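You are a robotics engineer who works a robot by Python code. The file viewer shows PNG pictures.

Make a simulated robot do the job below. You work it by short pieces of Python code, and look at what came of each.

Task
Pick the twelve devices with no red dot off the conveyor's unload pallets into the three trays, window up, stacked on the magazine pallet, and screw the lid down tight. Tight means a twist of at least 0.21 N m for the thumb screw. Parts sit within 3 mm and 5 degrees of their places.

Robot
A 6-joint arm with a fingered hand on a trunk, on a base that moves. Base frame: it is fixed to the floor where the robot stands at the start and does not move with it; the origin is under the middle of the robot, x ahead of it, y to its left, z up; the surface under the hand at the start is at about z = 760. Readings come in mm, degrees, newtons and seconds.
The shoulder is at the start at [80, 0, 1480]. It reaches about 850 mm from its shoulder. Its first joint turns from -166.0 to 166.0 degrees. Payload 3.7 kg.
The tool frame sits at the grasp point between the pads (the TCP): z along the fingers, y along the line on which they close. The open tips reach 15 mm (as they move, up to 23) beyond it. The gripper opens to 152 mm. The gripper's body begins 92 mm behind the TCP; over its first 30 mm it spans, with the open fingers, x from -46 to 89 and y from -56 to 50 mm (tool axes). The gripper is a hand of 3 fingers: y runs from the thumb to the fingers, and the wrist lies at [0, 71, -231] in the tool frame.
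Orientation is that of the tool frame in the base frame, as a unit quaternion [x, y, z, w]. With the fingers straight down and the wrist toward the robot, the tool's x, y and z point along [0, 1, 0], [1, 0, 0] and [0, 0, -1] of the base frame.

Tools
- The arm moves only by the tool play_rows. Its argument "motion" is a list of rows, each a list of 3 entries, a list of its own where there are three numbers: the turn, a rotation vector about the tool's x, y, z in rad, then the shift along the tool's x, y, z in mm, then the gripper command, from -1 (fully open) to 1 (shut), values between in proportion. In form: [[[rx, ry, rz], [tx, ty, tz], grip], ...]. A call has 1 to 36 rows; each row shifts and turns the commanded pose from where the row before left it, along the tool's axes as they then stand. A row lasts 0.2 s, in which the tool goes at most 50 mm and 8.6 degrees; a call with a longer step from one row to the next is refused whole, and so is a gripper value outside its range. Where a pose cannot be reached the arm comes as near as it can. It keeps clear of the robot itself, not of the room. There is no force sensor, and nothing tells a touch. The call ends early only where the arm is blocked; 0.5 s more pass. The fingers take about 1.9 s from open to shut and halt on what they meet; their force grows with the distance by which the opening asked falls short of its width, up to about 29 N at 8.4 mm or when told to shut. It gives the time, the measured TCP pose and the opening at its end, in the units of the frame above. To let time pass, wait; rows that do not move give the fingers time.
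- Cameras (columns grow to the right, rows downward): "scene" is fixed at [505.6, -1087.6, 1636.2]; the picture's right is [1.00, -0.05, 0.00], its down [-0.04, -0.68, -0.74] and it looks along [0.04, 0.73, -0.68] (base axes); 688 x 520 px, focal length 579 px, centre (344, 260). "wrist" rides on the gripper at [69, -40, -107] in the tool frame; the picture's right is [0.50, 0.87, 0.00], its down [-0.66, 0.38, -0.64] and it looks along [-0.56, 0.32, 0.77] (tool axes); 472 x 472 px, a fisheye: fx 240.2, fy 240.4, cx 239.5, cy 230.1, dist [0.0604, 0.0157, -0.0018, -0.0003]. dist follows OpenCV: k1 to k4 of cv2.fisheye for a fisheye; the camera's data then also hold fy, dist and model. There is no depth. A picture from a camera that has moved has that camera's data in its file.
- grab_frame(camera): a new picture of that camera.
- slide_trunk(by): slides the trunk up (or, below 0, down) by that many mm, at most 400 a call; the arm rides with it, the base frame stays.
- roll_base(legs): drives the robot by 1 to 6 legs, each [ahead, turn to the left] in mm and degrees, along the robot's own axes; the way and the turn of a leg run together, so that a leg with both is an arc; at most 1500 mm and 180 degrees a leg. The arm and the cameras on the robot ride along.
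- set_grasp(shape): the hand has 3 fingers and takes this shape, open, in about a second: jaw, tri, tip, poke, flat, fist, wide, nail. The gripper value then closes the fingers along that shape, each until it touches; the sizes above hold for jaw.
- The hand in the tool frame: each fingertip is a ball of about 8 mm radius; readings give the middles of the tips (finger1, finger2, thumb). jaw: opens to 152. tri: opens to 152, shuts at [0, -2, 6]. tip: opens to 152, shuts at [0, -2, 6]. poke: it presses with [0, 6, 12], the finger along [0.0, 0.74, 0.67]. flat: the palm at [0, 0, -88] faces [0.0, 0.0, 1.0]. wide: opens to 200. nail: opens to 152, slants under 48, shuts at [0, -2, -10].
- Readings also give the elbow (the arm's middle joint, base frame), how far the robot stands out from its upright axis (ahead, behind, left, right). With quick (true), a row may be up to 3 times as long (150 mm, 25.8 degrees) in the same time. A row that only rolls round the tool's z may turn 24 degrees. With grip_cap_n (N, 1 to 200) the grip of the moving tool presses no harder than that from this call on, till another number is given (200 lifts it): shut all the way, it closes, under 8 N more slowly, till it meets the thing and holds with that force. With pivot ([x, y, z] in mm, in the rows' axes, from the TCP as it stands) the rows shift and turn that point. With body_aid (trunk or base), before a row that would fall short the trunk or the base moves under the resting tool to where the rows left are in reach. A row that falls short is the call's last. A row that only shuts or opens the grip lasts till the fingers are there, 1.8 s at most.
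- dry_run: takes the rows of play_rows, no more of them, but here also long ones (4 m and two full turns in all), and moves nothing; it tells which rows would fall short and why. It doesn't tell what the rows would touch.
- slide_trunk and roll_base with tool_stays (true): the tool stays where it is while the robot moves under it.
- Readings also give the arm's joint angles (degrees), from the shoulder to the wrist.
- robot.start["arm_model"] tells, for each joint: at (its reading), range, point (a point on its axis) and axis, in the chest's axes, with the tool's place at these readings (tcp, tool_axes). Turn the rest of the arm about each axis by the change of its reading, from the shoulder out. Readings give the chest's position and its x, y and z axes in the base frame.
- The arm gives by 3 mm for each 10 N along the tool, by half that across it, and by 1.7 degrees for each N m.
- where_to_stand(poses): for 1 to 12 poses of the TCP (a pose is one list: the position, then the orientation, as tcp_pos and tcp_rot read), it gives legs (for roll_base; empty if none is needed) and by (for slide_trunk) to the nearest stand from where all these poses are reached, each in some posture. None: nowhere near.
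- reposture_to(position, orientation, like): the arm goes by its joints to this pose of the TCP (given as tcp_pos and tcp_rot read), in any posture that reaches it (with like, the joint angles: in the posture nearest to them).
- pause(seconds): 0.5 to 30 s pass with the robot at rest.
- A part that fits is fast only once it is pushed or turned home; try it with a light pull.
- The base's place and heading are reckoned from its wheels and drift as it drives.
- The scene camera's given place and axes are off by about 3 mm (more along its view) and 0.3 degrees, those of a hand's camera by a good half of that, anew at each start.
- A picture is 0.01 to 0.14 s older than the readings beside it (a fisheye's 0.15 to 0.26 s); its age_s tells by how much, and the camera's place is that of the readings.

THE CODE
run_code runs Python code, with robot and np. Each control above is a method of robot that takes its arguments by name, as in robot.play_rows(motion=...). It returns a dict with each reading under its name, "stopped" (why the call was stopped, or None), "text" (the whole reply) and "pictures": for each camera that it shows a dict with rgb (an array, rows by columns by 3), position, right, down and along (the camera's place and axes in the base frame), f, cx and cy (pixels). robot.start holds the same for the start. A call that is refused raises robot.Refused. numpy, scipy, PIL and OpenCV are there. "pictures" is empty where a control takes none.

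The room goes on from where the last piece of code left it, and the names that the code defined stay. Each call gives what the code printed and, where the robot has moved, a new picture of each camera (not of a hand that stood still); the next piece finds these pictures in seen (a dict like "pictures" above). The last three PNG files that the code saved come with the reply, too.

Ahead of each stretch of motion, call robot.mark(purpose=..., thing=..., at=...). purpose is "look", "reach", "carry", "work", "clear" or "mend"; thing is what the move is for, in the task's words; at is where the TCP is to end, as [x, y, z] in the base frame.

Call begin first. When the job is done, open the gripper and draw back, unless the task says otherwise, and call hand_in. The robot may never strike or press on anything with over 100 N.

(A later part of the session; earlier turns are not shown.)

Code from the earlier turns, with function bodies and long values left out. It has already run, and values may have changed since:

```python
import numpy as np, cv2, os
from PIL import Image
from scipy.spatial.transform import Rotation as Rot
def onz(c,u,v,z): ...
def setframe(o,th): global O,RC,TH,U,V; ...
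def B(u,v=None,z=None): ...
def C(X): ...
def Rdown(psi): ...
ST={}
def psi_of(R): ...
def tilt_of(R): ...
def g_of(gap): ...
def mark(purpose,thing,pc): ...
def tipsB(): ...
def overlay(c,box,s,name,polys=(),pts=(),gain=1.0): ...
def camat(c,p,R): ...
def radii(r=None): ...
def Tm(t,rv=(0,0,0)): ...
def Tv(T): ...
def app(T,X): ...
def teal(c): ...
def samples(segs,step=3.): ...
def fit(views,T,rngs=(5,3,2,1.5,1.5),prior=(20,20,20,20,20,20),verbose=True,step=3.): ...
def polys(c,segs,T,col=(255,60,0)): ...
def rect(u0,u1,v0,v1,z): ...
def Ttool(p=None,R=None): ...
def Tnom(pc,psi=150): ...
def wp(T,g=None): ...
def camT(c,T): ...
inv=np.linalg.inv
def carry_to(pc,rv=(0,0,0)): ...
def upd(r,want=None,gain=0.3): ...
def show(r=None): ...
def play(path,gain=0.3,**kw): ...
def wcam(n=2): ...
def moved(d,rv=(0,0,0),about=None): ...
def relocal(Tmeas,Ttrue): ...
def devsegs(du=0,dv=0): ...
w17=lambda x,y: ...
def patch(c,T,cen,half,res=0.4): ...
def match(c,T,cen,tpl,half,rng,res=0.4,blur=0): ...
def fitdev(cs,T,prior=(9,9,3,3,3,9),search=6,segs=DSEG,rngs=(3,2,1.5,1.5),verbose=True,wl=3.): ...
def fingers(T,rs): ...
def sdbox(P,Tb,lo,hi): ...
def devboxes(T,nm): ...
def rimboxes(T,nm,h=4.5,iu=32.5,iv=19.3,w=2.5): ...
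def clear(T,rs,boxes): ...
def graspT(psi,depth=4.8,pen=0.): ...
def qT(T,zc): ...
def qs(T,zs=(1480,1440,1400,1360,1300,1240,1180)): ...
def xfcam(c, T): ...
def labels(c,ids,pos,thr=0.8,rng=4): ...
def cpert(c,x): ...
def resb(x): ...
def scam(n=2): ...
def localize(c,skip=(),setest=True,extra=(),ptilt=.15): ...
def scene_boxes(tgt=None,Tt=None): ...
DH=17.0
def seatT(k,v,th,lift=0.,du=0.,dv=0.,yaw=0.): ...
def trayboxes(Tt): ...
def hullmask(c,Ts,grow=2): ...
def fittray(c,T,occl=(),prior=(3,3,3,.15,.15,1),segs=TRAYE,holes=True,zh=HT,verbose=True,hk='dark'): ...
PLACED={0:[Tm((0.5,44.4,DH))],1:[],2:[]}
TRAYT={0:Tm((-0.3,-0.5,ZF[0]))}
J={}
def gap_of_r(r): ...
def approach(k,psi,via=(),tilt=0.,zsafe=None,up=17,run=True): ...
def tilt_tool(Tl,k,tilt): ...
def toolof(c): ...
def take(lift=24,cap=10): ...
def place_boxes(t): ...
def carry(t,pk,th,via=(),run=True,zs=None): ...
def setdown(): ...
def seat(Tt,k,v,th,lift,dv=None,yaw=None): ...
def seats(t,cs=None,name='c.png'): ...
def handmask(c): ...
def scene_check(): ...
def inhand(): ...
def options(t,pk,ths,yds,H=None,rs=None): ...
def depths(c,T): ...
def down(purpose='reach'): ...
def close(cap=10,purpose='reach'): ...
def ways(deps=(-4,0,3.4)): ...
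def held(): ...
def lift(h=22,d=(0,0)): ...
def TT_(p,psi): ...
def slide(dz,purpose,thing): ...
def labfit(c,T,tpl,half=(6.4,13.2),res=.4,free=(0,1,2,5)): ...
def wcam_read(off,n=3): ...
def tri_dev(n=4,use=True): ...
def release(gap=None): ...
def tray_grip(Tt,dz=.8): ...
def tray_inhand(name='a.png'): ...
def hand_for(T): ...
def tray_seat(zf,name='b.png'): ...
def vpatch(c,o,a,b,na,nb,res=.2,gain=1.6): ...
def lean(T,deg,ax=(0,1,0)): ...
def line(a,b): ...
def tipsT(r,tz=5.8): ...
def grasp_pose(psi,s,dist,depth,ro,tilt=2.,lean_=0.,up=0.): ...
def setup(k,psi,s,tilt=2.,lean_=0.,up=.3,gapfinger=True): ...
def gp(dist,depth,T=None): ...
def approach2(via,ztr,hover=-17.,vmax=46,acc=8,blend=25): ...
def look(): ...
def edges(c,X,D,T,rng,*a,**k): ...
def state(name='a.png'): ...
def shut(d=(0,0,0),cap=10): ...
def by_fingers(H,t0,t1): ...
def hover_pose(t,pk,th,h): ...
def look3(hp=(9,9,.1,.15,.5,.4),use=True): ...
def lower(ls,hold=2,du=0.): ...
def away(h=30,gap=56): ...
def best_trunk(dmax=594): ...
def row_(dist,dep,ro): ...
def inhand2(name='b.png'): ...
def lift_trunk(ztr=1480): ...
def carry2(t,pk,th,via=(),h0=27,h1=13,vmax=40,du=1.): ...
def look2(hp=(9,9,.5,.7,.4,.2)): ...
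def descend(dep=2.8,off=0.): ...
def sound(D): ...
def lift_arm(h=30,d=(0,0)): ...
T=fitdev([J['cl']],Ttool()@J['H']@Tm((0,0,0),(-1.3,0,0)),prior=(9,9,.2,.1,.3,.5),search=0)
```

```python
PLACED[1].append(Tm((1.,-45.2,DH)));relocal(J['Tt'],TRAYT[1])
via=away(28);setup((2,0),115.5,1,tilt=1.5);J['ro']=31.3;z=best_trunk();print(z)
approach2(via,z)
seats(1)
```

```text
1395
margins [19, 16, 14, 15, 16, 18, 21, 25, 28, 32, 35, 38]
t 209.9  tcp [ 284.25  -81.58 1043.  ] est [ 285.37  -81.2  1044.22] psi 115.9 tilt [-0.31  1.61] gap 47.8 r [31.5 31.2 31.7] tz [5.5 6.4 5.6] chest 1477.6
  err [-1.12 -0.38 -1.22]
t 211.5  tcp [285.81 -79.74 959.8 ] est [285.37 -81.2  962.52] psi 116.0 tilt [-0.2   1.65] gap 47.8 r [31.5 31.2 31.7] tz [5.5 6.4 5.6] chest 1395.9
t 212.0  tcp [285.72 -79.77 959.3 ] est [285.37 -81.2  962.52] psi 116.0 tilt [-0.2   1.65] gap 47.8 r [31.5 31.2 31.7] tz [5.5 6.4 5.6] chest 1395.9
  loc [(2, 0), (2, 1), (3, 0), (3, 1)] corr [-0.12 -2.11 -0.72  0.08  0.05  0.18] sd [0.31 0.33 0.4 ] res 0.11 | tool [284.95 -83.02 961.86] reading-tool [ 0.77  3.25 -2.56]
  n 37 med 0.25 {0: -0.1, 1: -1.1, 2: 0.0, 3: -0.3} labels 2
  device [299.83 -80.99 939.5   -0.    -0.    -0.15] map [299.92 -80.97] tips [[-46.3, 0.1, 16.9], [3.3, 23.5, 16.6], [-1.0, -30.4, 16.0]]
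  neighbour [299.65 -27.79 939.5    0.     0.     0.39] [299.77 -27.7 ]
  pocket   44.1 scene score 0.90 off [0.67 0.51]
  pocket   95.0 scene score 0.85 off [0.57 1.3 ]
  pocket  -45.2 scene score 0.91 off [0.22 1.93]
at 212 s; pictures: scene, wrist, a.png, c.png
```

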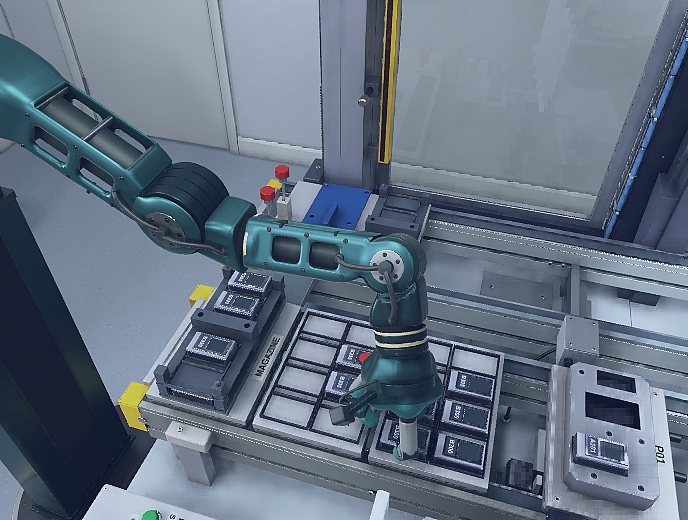

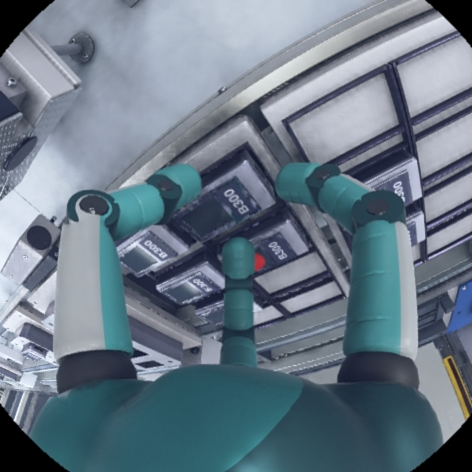

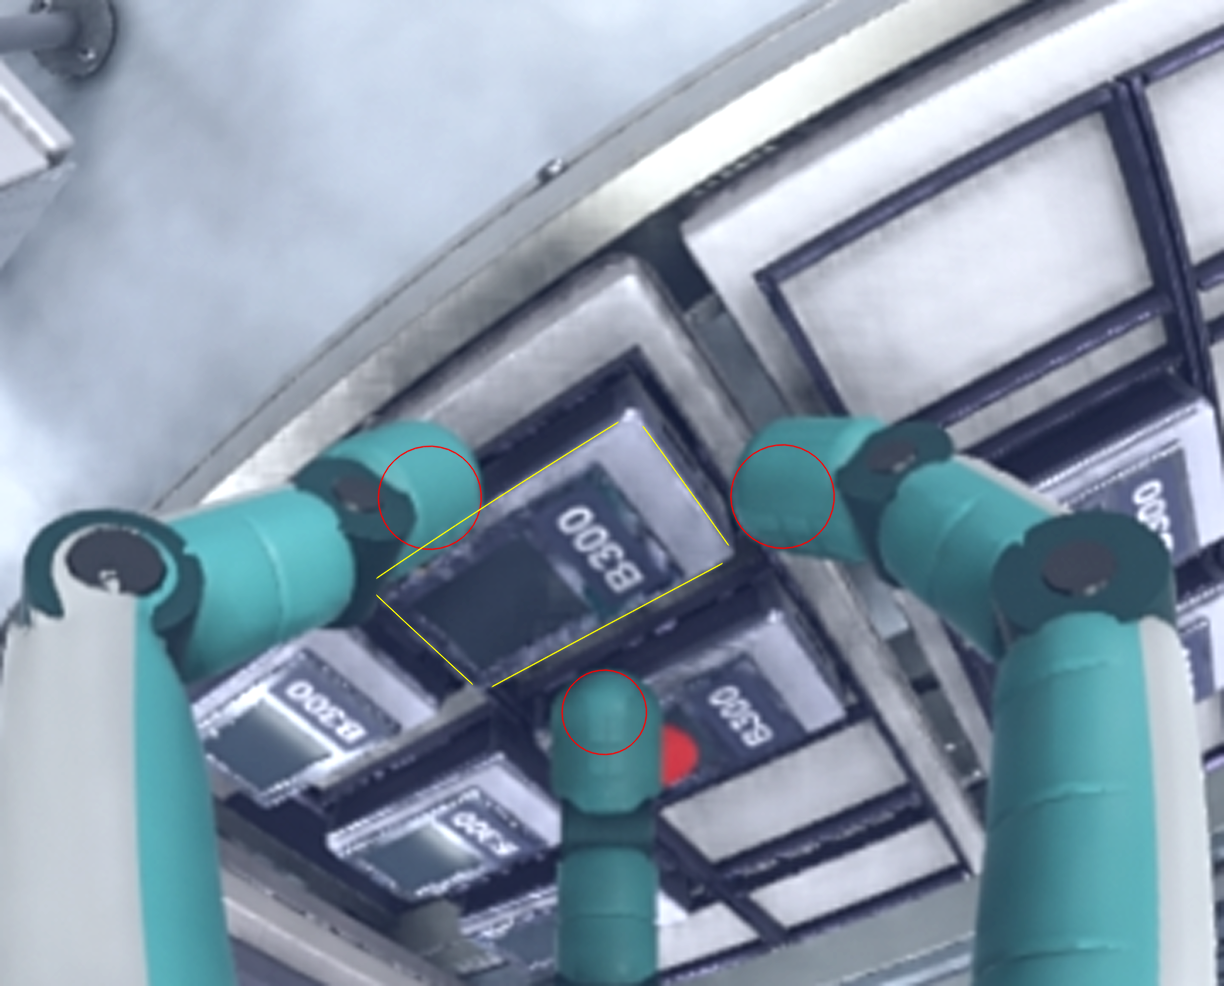

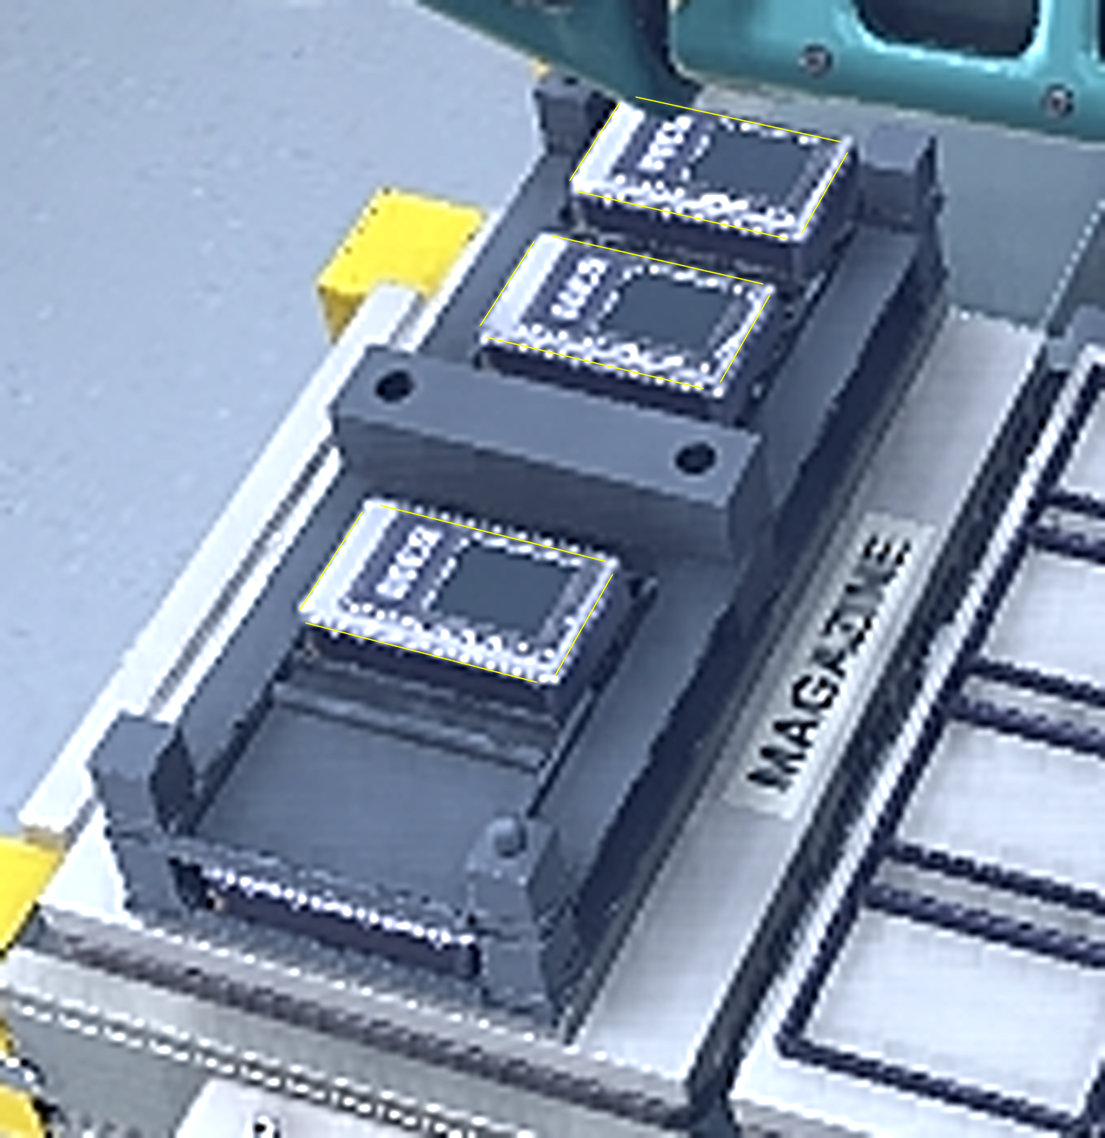

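```python
D=descend(2.8,.5)
```

```text
margins [38, 39, 39, 38, 37, 37]
t 213.3  tcp [284.59 -80.18 941.4 ] est [285.27 -83.61 941.82] psi 115.4 tilt [-0.03  1.85] gap 48.4 r [31.5 32.3 31.7] tz [5.5 5.8 5.6] chest 1396.5
  err [-0.68  3.43 -0.42]
  loc [(1, 1), (3, 0), (3, 1)] corr [-0.44  1.    1.49  0.15  0.06 -0.14] sd [0.83 0.51 0.35] res 0.04 | tool [284.89 -82.46 943.44] reading-tool [-0.3   2.28 -2.04]
  n 41 med 0.37 {0: -0.1, 1: -0.9, 2: -0.0, 3: -0.1} labels 2
  hand off [-0.38  1.15  1.62] device moved [ 0.3  -0.87  0.    0.   -0.    0.07] 
  tips [[-46.6, 1.8, -1.5], [3.0, 26.1, -1.1], [-1.6, -29.1, -2.5]]
  neighbour moved [0.01 1.92] yaw 0.1
at 213 s; pictures: scene, wrist, a.png
```

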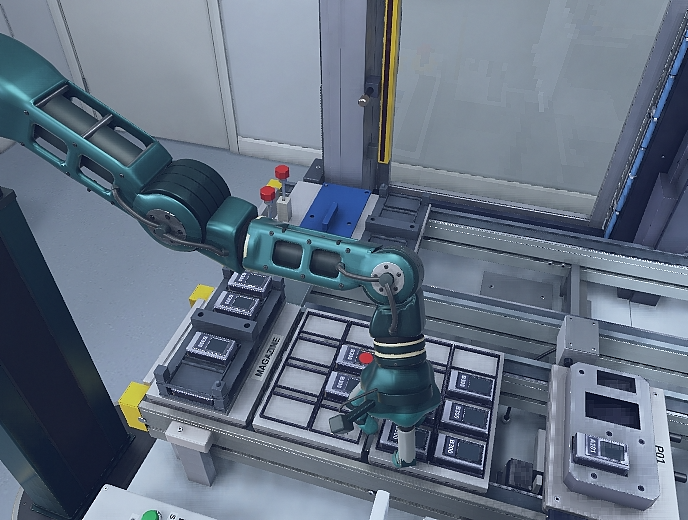

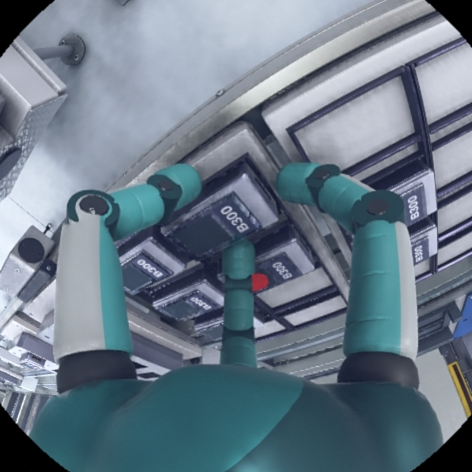

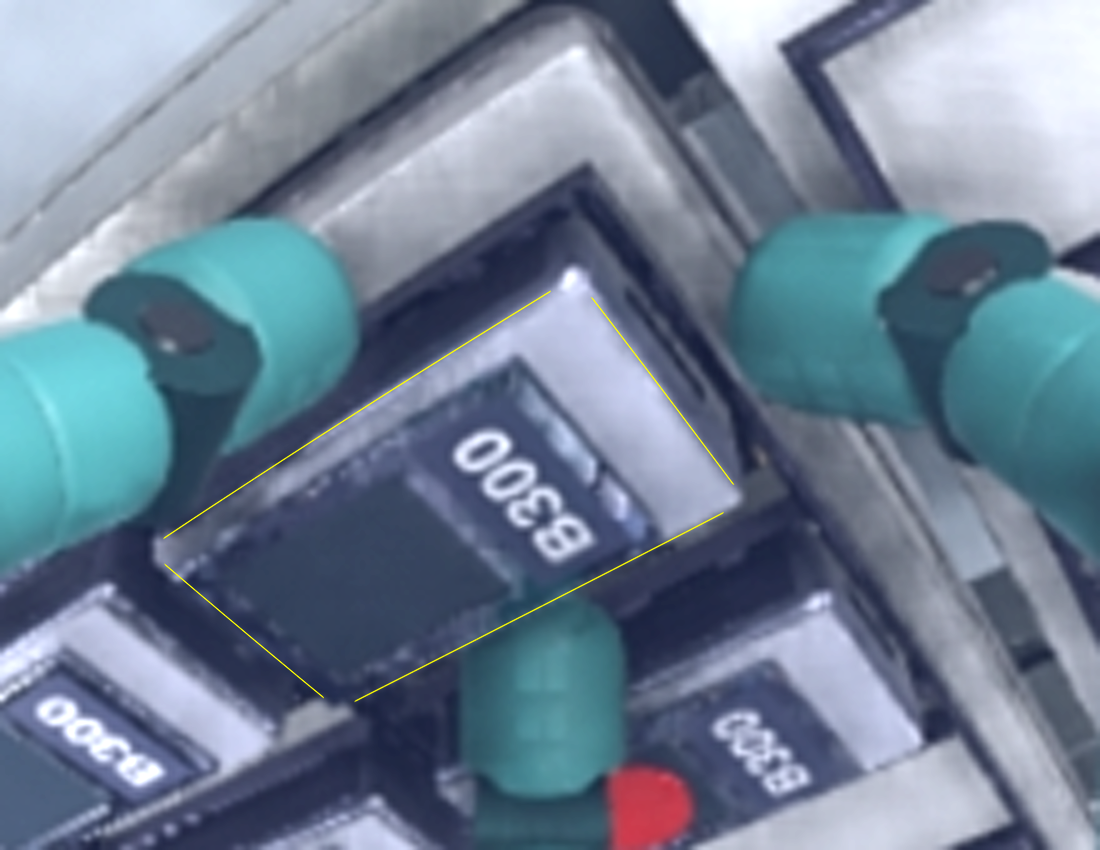

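```python
f2=C(tipsB()[1])+[0,1.1,1.6];T1=moved(np.array([0,.8,.8]),(1.6,0,0),about=f2);T2=moved(np.array([0,.6,-.2]),(1.6,0,0),about=f2)
path=[(B(T[:3,3]),RC@T[:3,:3],ST['g']) for T in(T1,T2,T2)];mark('reach','device',T2[:3,3]);play(path,gain=0);D=state()
```

```text
t 213.9  tcp [284.23 -79.78 941.8 ] est [285.27 -83.1  940.85] psi 115.5 tilt [0.1  3.02] gap 47.9 r [31.5 32.3 31.7] tz [5.5 5.8 5.6] chest 1396.5
  err [-1.04  3.32  0.95]
  loc [(1, 1), (1, 2), (3, 0), (3, 1)] corr [-0.53  0.29  1.14  0.05 -0.13 -0.13] sd [0.67 0.36 0.34] res 0.56 | tool [285.12 -82.82 942.14] reading-tool [-0.89  3.04 -0.34]
  n 43 med 0.50 {0: -0.5, 1: -1.0, 2: 0.3, 3: -0.0} labels 2
  hand off [-0.15  0.28  1.3 ] device moved [ 0.3  -0.96  0.01  0.   -0.   -0.02] 
  tips [[-46.4, 1.6, -2.8], [3.2, 26.0, -1.7], [-1.3, -29.1, -4.5]]
  neighbour moved [0.14 2.17] yaw 0.4
at 214 s; pictures: scene, wrist, a.png
```

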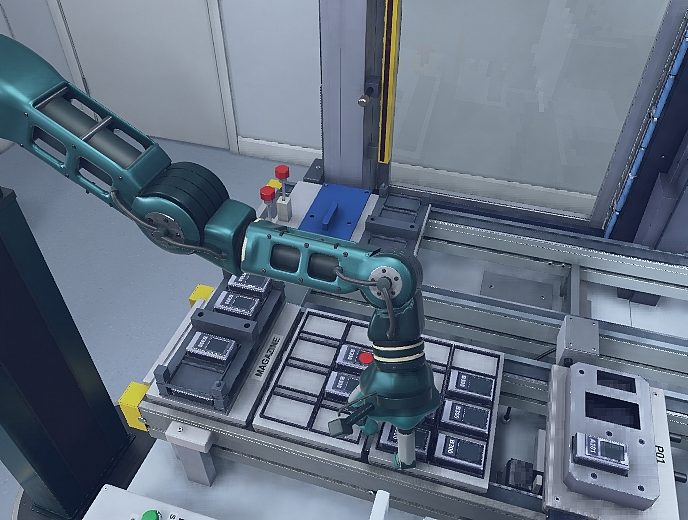

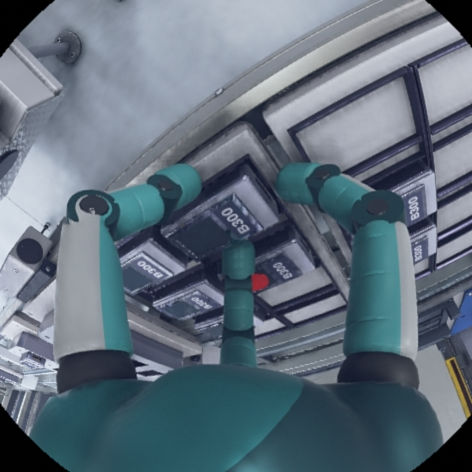

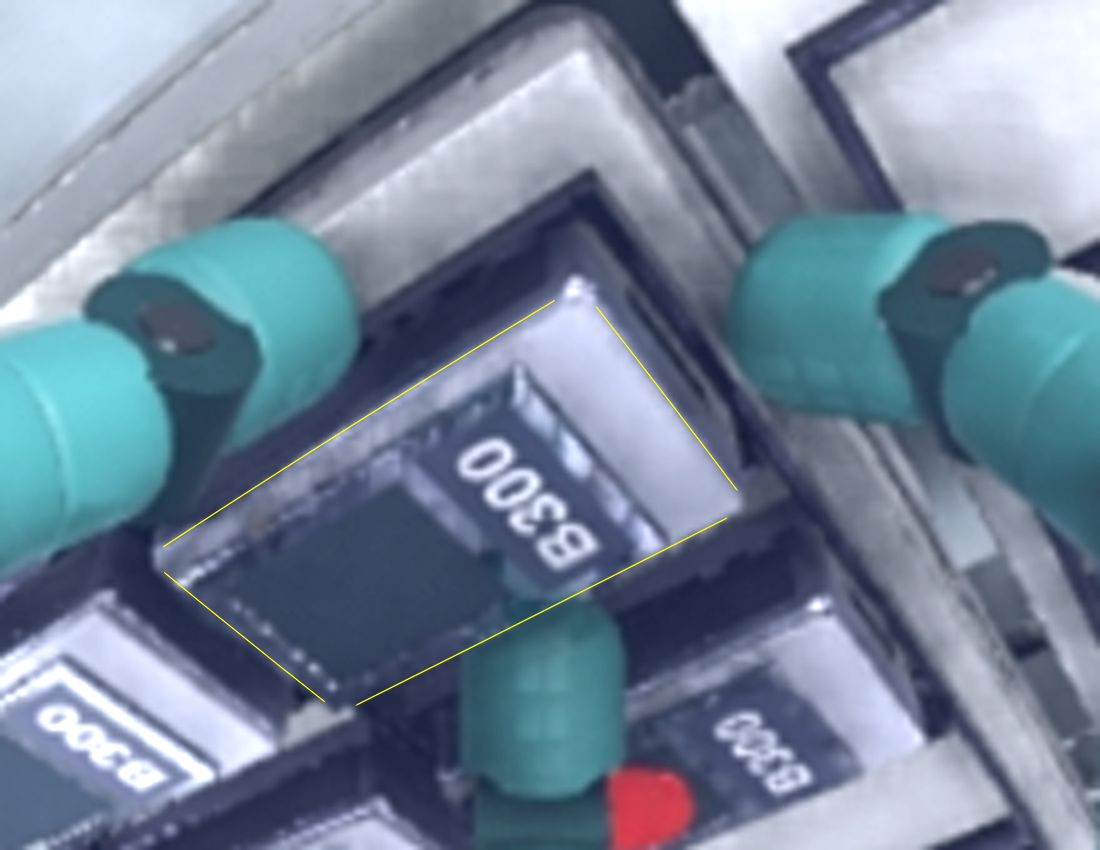

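```python
gc=g_of(2*J['r0']-26);T1=moved(np.array([0,1.1,0]))
mark('reach','device',T1[:3,3]);play([(B(T1[:3,3]),ST['R'],gc)]*3,gain=0,grip_cap_n=10);D=state();sound(D)
```

```text
t 214.8  tcp [285.62 -78.63 941.2 ] est [285.27 -82.   940.85] psi 115.7 tilt [0.25 2.96] gap 42.6 r [24.4 30.  26.5] tz [4.2 6.2 4.7] chest 1396.5
  err [0.35 3.36 0.35]
  loc [(1, 1), (1, 2), (3, 0), (3, 1)] corr [ 0.21 -0.5   0.77  0.11 -0.15 -0.06] sd [0.61 0.31 0.33] res 0.29 | tool [285.8  -82.35 941.86] reading-tool [-0.18  3.71 -0.66]
  n 26 med 0.44 {0: -0.4, 1: -1.2, 2: 0.3, 3: 0.1} labels 2
  hand off [ 0.53 -0.35  1.02] device moved [ 0.51 -0.87  0.01  0.   -0.    0.09] 
  tips [[-38.8, 1.2, -1.8], [2.4, 24.6, -2.4], [-3.5, -24.3, -3.7]]
  neighbour moved [0.18 2.3 ] yaw 0.4
  sound True
at 215 s; pictures: scene, wrist, a.png
```

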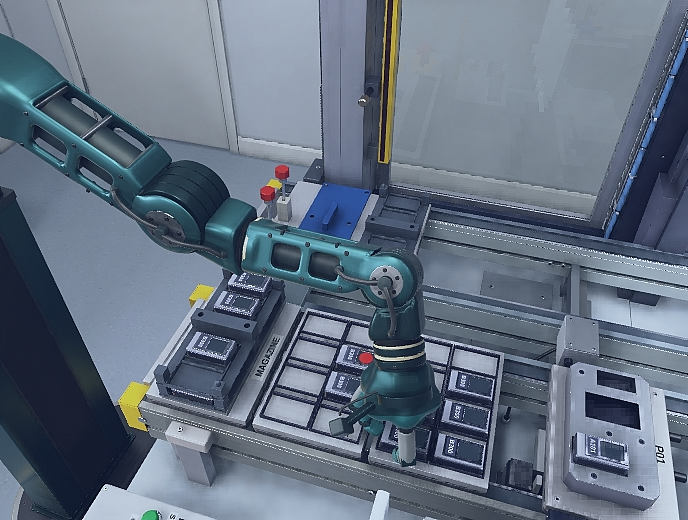

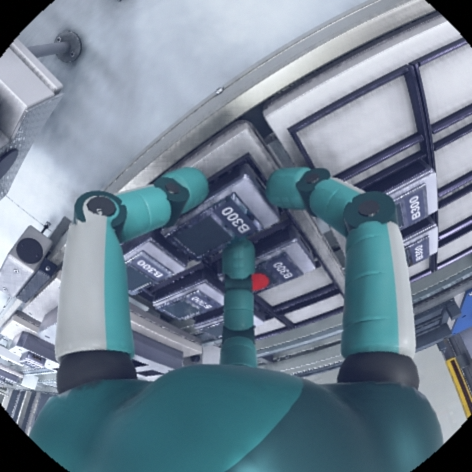

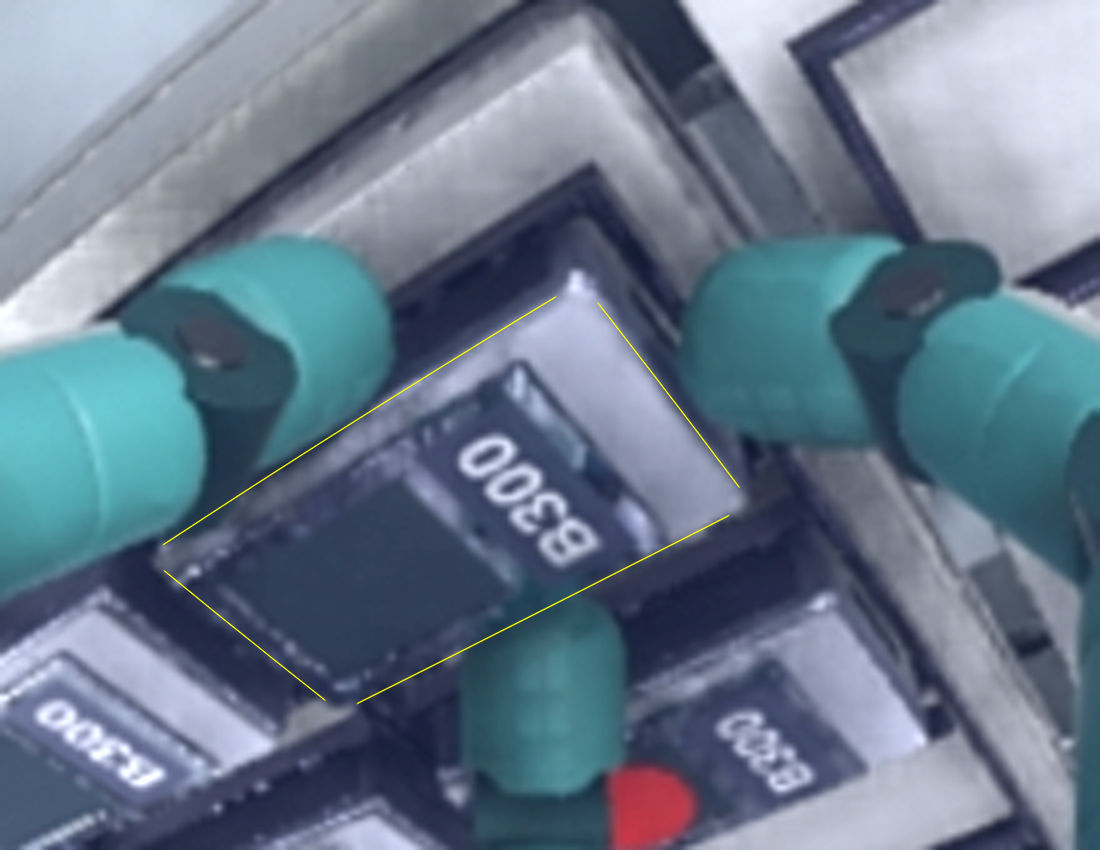

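```python
d=lift_trunk()
J.update(yaw=0,dv=0);options(1,'D',(1.5,3,4.5),[(0,0),(-.8,-.2)])
```

```text
t 216.4  tcp [ 285.94  -78.62 1022.7 ] est [ 285.27  -82.   1021.85] psi 115.5 tilt [0.14 2.92] gap 40.3 r [22.5 28.9 26.5] tz [4.4 6.6 4.7] chest 1477.5
t 216.9  tcp [ 285.94  -78.62 1023.1 ] est [ 285.27  -82.   1021.85] psi 115.5 tilt [0.14 2.92] gap 40.4 r [22.5 28.8 26.5] tz [4.4 5.4 4.7] chest 1477.5
  n 20 med 0.37 {0: 0.1, 1: 0.5, 2: -0.1, 3: -0.4} labels 2
  change in hand [ 1.62  1.03  0.03  0.4  -0.43 -0.17] 
  tips in device frame [[-38.5, 0.6, -2.2], [0.5, 22.9, -2.6], [-4.9, -24.8, -3.5]] device tilt [ 1.15 -0.29 -0.17]
  th 1.5 yaw 0 dv 0 [{'post': -1.1, 'rim': 2.8}, {'rim': 3.4, 'nb': -0.9, 'nbcap': 0.4}, {'rim': 1.1}] open [{'post': -0.6}, {'rim': 3.5, 'nb': -1.6, 'nbcap': -0.3}, {'rim': 2.3}]
  th 1.5 yaw -0.8 dv -0.2 [{'post': -0.4, 'rim': 2.8}, {'rim': 3.4, 'nb': -1.1, 'nbcap': 0.2}, {'rim': 1.0}] open [{'post': 0.3}, {'rim': 3.6, 'nb': -1.7, 'nbcap': -0.4}, {'rim': 2.2}]
  th 3 yaw 0 dv 0 [{'post': -1.7, 'rim': 3.3}, {'rim': 4.4, 'nb': 0.1, 'nbcap': 1.5}, {'rim': 1.0}] open [{'post': -1.1}, {'nb': -0.6, 'nbcap': 0.8}, {'rim': 2.3}]
  th 3 yaw -0.8 dv -0.2 [{'post': -0.8, 'rim': 3.3}, {'rim': 4.4, 'nb': -0.1, 'nbcap': 1.3}, {'rim': 0.9}] open [{'post': -0.2}, {'nb': -0.8, 'nbcap': 0.7}, {'rim': 2.1}]
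  th 4.5 yaw 0 dv 0 [{'post': -2.2, 'rim': 3.7}, {'nb': 1.0, 'nbcap': 2.5}, {'rim': 1.0}] open [{'post': -1.7}, {'nb': 0.4, 'nbcap': 1.9}, {'rim': 2.3}]
  th 4.5 yaw -0.8 dv -0.2 [{'post': -1.4, 'rim': 3.7}, {'nb': 0.9, 'nbcap': 2.4}, {'rim': 0.8}] open [{'post': -0.8}, {'nb': 0.2, 'nbcap': 1.8}, {'rim': 2.1}]
at 217 s; pictures: scene, wrist, b.png
```

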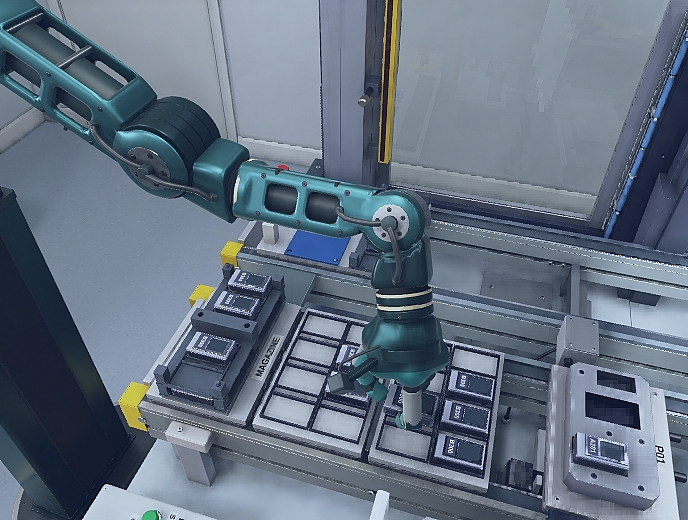

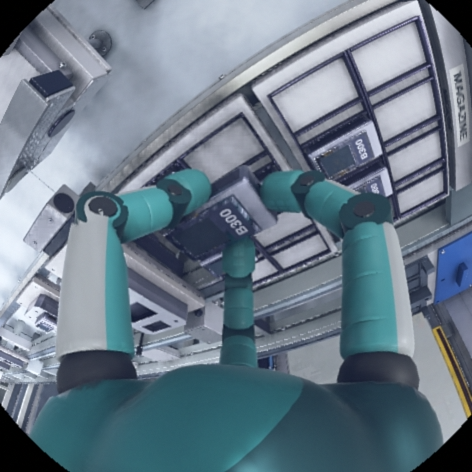

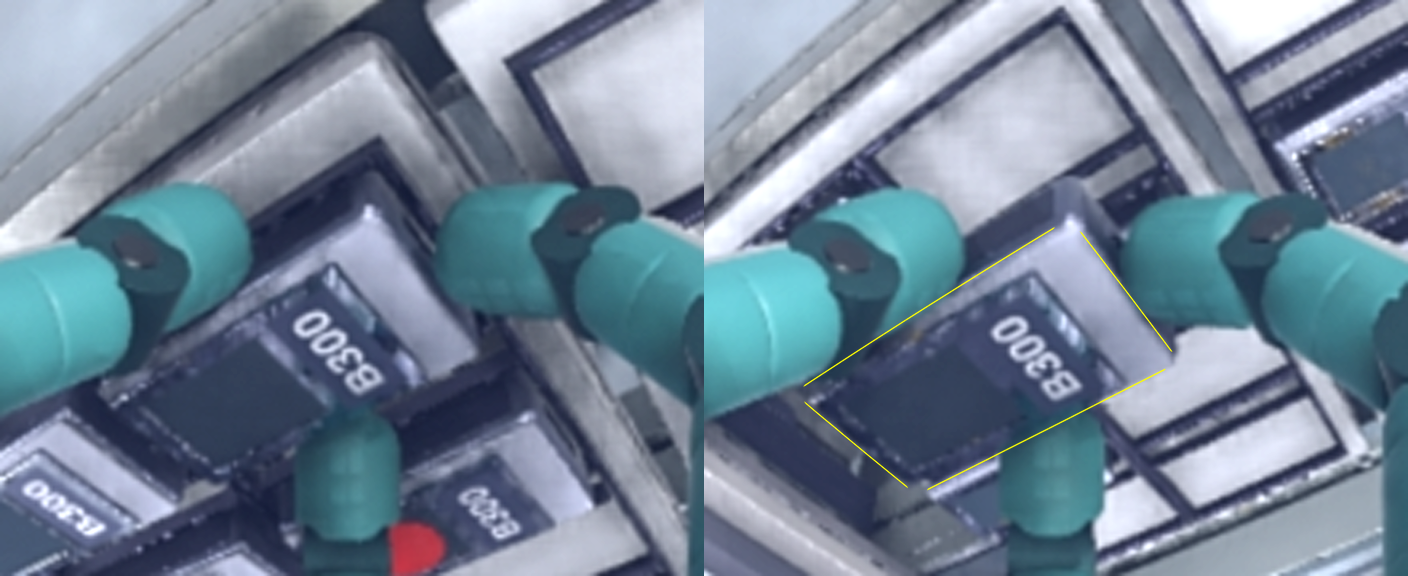

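```python
TRAYT[1]=Tm((.65,1.9,962.5));J.update(yaw=-.8,dv=-.2)
ST['p']=ST['pm']-RC@np.array([.2,2.4,-1.8])
carry2(1,'D',3.,h0=36,h1=15,du=2)
```

```text
margins [39, 35, 31, 27, 23, 20, 18, 16, 15, 15, 16, 19, 19]
t 219.9  tcp [-17.31 -92.48 994.4 ] est [-15.35 -94.39 997.44] psi 114.9 tilt [-0.31  4.95] gap 40.3 r [21.6 28.9 26.5] tz [3.8 5.1 4.7] chest 1477.5
  err [-1.97  1.91 -3.04]
t 220.4  tcp [-17.31 -92.48 994.5 ] est [-15.35 -94.39 997.44] psi 114.9 tilt [-0.31  4.95] gap 40.0 r [21.6 28.9 26.5] tz [3.8 5.1 4.7] chest 1477.5
  n 22 med 0.38 {0: 0.3, 1: -0.1, 2: 0.2, 3: -0.1} labels 2
  tray n 41 med 0.20 {0: 0.1, 3: 0.1, 4: -0.0, 5: 0.3, 9: -0.7, 10: -0.5, 11: 0.7, 12: -0.2} holes [] -> [  2.03   1.65 963.05  -0.01  -0.08   0.47]
  start [  2.91   1.68 963.16  -0.01  -0.08  -0.03] change in hand [ 0.31  0.16 -0.01  0.01 -0.95  0.02] 
  device in tray [ -1.75 -95.16  32.51   3.36  -0.91  -1.28] seat [ -0.01 -95.51  17.91   3.    -0.02  -0.8 ]
  bottom corners [[-32.8, -16.4, 14.0], [-32.1, 19.1, 16.1], [29.1, -17.8, 15.0], [29.9, 17.7, 17.1]]
  tips in tray [[-39.6, -93.1, 30.9], [-1.0, -72.3, 31.3], [-7.6, -119.7, 27.6]]
  scene score 0.89 [ 0.79 -0.68] along ray 0.40 left [ 0.05 -0.28]
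  seated 44.1 (np.float32(0.88705504), array([-0.34, -2.36,  0.  ]))
  seated 95.0 (np.float32(0.83645874), array([-0.01, -1.88,  0.  ]))
  seated -45.2 (np.float32(0.9139135), array([-1.37, -0.65,  0.  ]))
  device in tray [ -1.6  -94.93  32.21   3.36  -0.91  -1.28] bottom corners [[-32.7, -16.2, 13.7], [-31.9, 19.3, 15.8], [29.3, -17.6, 14.7], [30.1, 17.9, 16.8]] tips in device [[-38.0, 0.9, -0.7], [0.1, 22.5, -2.3], [-5.5, -25.1, -3.1]]
at 220 s; pictures: scene, wrist, c.png
```

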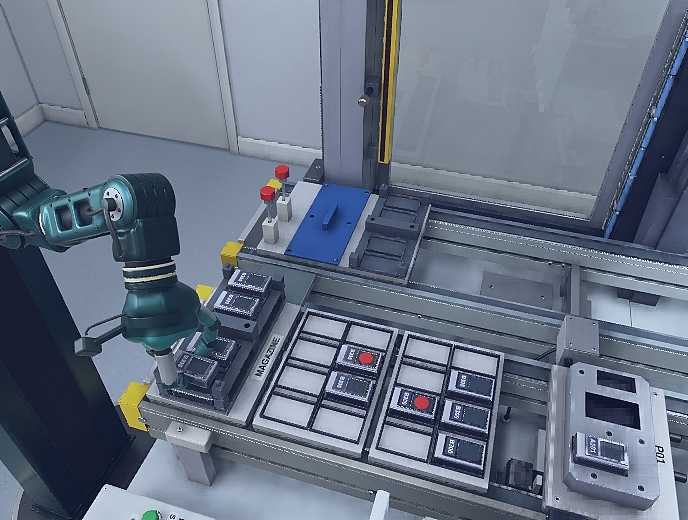

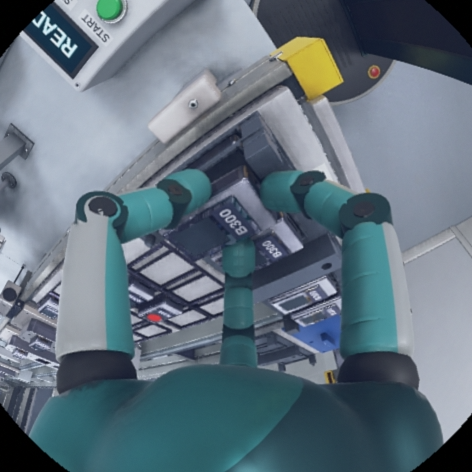

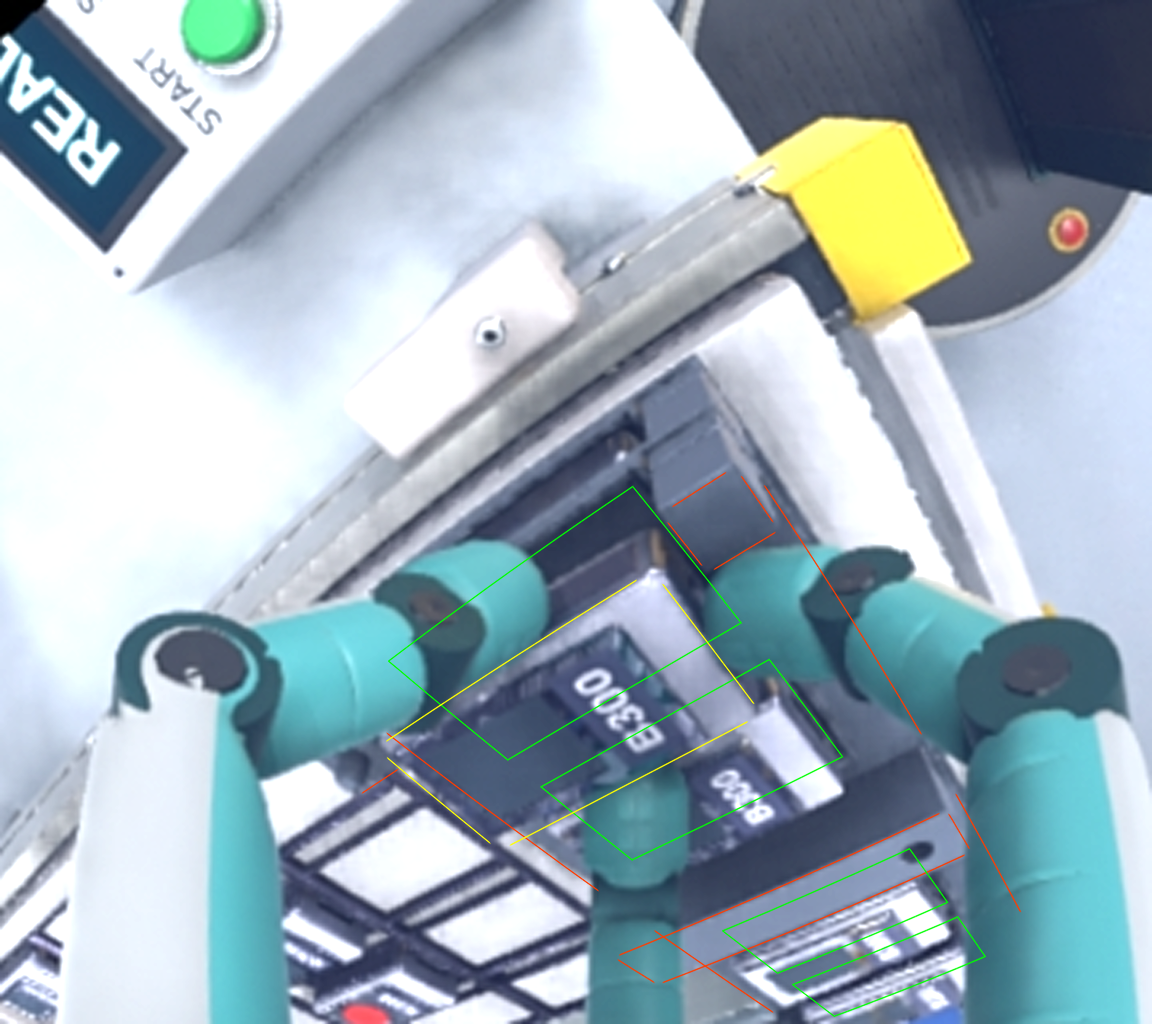

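```python
c=wcam(8);Tt=J['Tt']
def boxseg(x0,x1,y0,y1,z0,z1):
    return [((x0,y0,z0),(x0,y0,z1)),((x1,y0,z0),(x1,y0,z1)),((x0,y1,z0),(x0,y1,z1)),((x0,y0,z0),(x1,y0,z0)),((x0,y0,z1),(x1,y0,z1)),((x0,y0,z0),(x0,y1,z0)),((x0,y0,z1),(x0,y1,z1))]
up_=boxseg(-51.7,-37.7,-115,-101,0,22);lo_=boxseg(-51.7,-37.7,-115,-101,-26,-4)
a=overlay(c,(215,95,305,195),7,None,gain=1.5);b=overlay(c,(215,95,305,195),7,None,polys(c,up_,Tt)+polys(c,lo_,Tt,(0,255,0)),gain=1.5);Image.fromarray(np.hstack([a,b])).save('a.png')
print(C(np.array(c['position'])))
S=scam(8);im1=vpatch(S,(-65,-116.5,1000),(1,0,0),(0,0,-1),130,78,.11);im2=vpatch(S,(51.7,-130,1000),(0,1,0),(0,0,-1),260,78,.2);Image.fromarray(im1).save('b.png');Image.fromarray(im2).save('c.png')
```

```text
[ -60.27 -166.1  1096.09]
at 220 s; pictures: a.png, b.png, c.png
```

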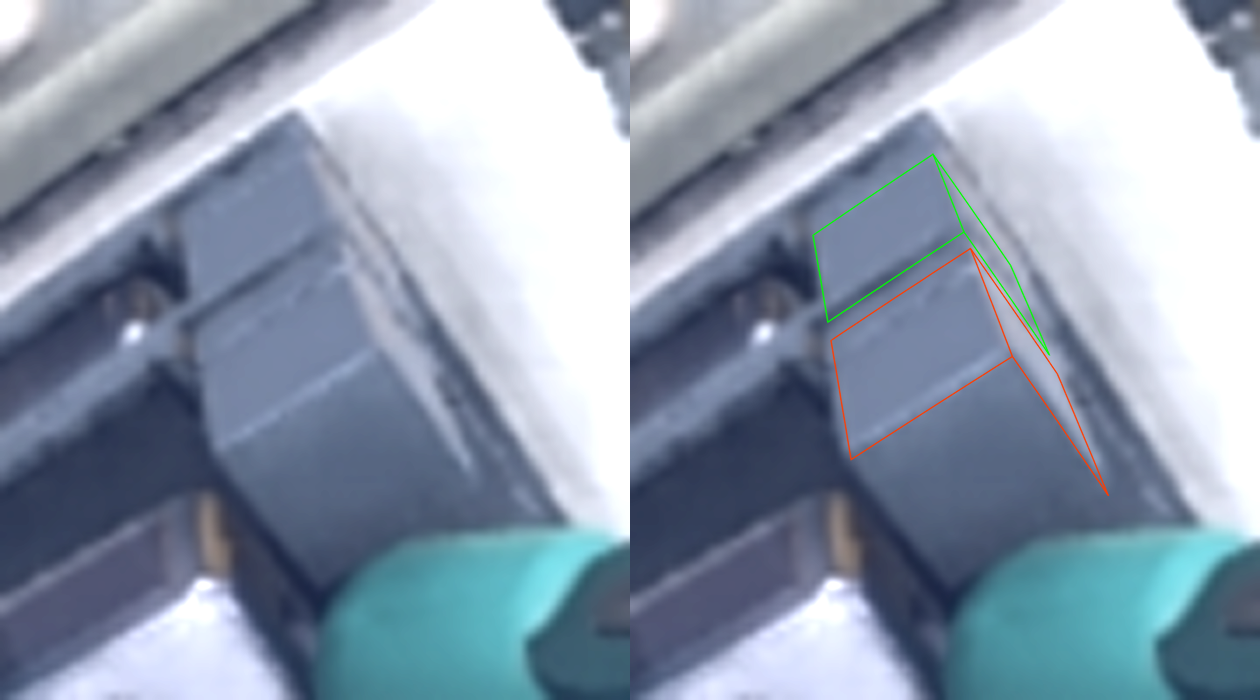

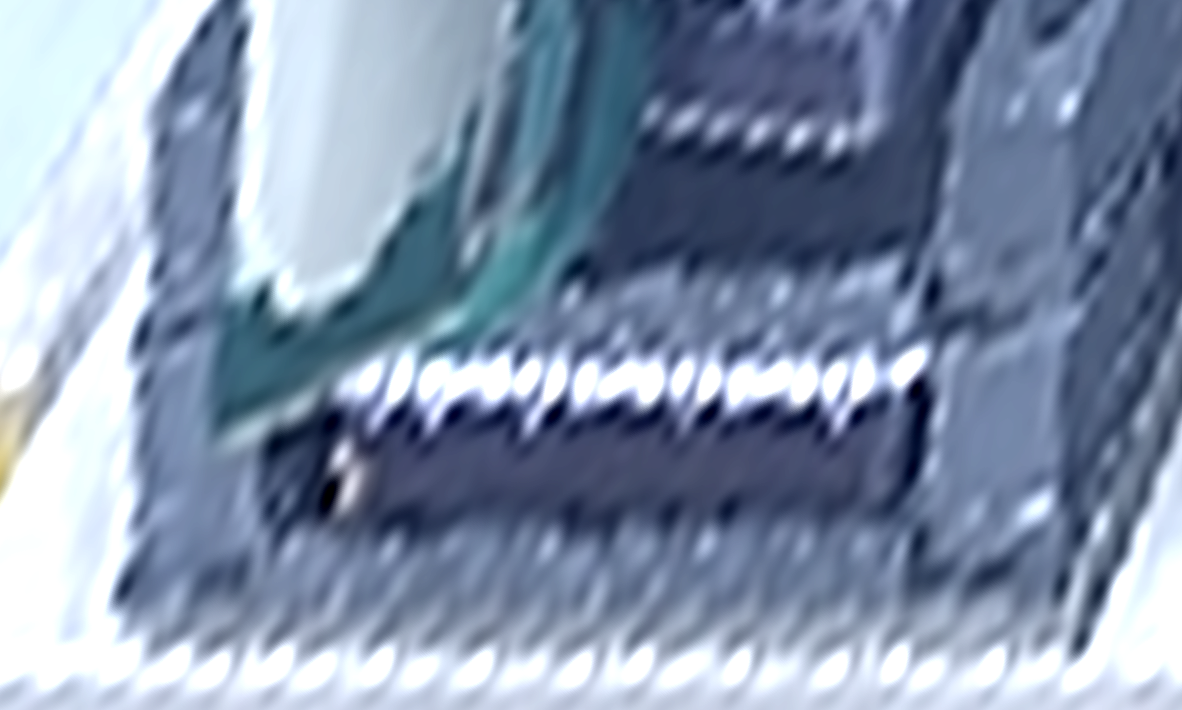

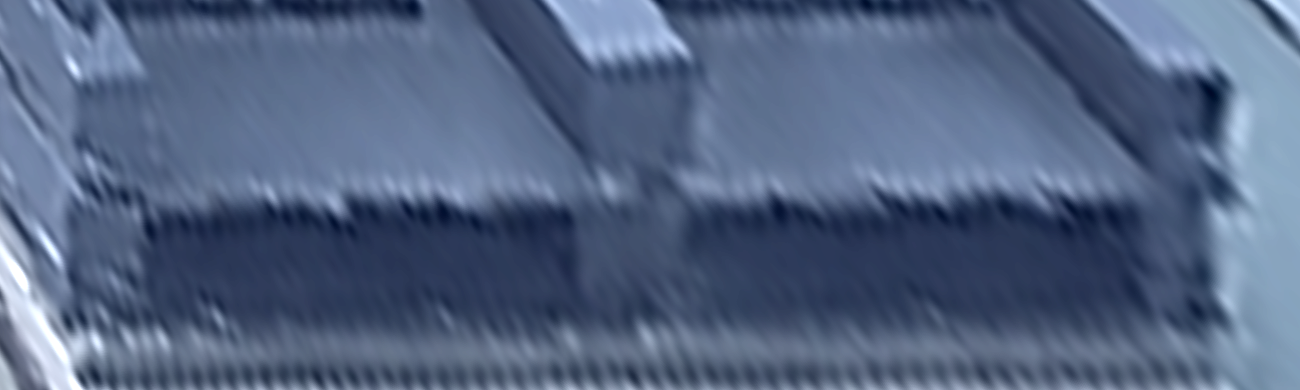

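```python
R_then=Rot.from_rotvec(np.radians([4.86,.6,0])).as_matrix()@RC.T@Rdown(116.8);Tthen=np.eye(4);Tthen[:3,:3]=R_then;Tthen[:3,3]=(-11.29,-95.88,965.66)
print(tilt_of(RC@R_then),psi_of(RC@R_then));c_then=camT(dict(c),Tthen);Tt_then=Tm((-.3,1.16,935.01),(.03,0,.29))
def inT(cam,px,T,z):
    o=app(inv(T),C(np.array(cam['position'])));p=app(inv(T),C(onz(cam,*px,900.)));return (o+(p-o)*(z-o[2])/(p[2]-o[2])).round(1)
for z in(-14,-4):print('plate corner',inT(c_then,(274.1,124.5),Tt_then,z),inT(c,(257.1,110.2),Tt,z-26))
for z in(-20,-10,0):print('stopper screw',inT(c_then,(516/2.6-.3,294/2.6-.3),Tt_then,z),inT(c,(40+489/3.2-.35,332/3.2-.35),Tt,z-26))
print('post top corner',inT(c_then,(200+672/8-.5,110+288/8-.5),Tt_then,22),inT(c,(215+378/7-.5,95+345/7-.5),Tt,22),'lower post top',inT(c,(215+333/7-.5,95+222/7-.5),Tt,-4))
print('post top corner 2',inT(c_then,(200+482/8-.5,110+393/8-.5),Tt_then,22),inT(c,(215+217/7-.5,95+450/7-.5),Tt,22),'lower',inT(c,(215+192/7-.5,95+312/7-.5),Tt,-4))
```

```text
[-0.6   4.85] 116.86676259330069
plate corner [ -51.2 -112.8  -14. ] [ -52.9 -114.7  -40. ]
plate corner [ -51.4 -116.7   -4. ] [ -53.5 -117.7  -30. ]
stopper screw [ -16.2 -143.8  -20. ] [ -18.2 -145.6  -46. ]
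stopper screw [ -18.7 -145.6  -10. ] [ -20.7 -146.8  -36. ]
stopper screw [ -21.2 -147.3    0. ] [ -23.2 -148.   -26. ]
post top corner [ -50.6 -115.2   22. ] [ -51.9 -115.9   22. ] lower post top [ -52.1 -115.8   -4. ]
post top corner 2 [ -37.2 -115.4   22. ] [ -37.9 -115.8   22. ] lower [ -37.8 -116.1   -4. ]
at 220 s; pictures: none, as the robot has not moved
```

```python
J.update(th=2.8,yaw=-1.,dv=-.1);d=lower((11,1.6),du=-.4)
```

```text
margins [19, 20, 20, 21, 21, 21, 21]
t 222.3  tcp [-14.59 -92.66 982.8 ] est [-14.09 -95.06 984.95] psi 115.0 tilt [-1.1   4.75] gap 40.1 r [21.6 29.3 26.5] tz [3.8 4.6 4.7] chest 1477.5
  err [-0.49  2.4  -2.15]
  n 17 med 0.36 {0: 0.2, 1: 0.7, 2: 0.3, 3: 0.1} labels 2
  tray n 27 med 0.49 {0: -0.6, 2: 0.3, 3: -0.9, 4: -0.3, 5: -0.3, 9: -0.6, 10: -0.2, 11: 1.3, 12: -0.5} holes [] -> [ -0.49   2.12 961.09  -0.36   0.02   1.47]
  start [  1.12   1.09 961.73  -0.36   0.02   0.13] change in hand [-0.15 -0.22  0.01 -0.14  0.01 -0.02] 
  device in tray [  0.33 -96.27  21.08   3.63  -0.14  -2.01] seat [ -0.01 -95.55  17.85   2.8   -0.02  -1.  ]
  bottom corners [[-31.2, -17.1, 2.9], [-30.0, 18.4, 5.2], [30.7, -19.2, 3.0], [32.0, 16.3, 5.3]]
  tips in tray [[-37.6, -93.9, 20.1], [1.4, -73.2, 20.3], [-6.0, -120.9, 16.3]]
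  scene score 0.89 [ 0.9  -0.33] along ray 0.71 left [ 0.01 -0.08]
  seated 44.1 (np.float32(0.88732946), array([ 1.15, -2.8 ,  0.  ]))
  seated 95.0 (np.float32(0.8021322), array([ 2.22, -2.21,  0.  ]))
  seated -45.2 (np.float32(0.95518655), array([-0.77, -0.76,  0.  ]))
  off seat [ 0.34 -0.72  3.23  0.83 -0.12 -1.02]
at 222 s; pictures: scene, wrist, c.png
```

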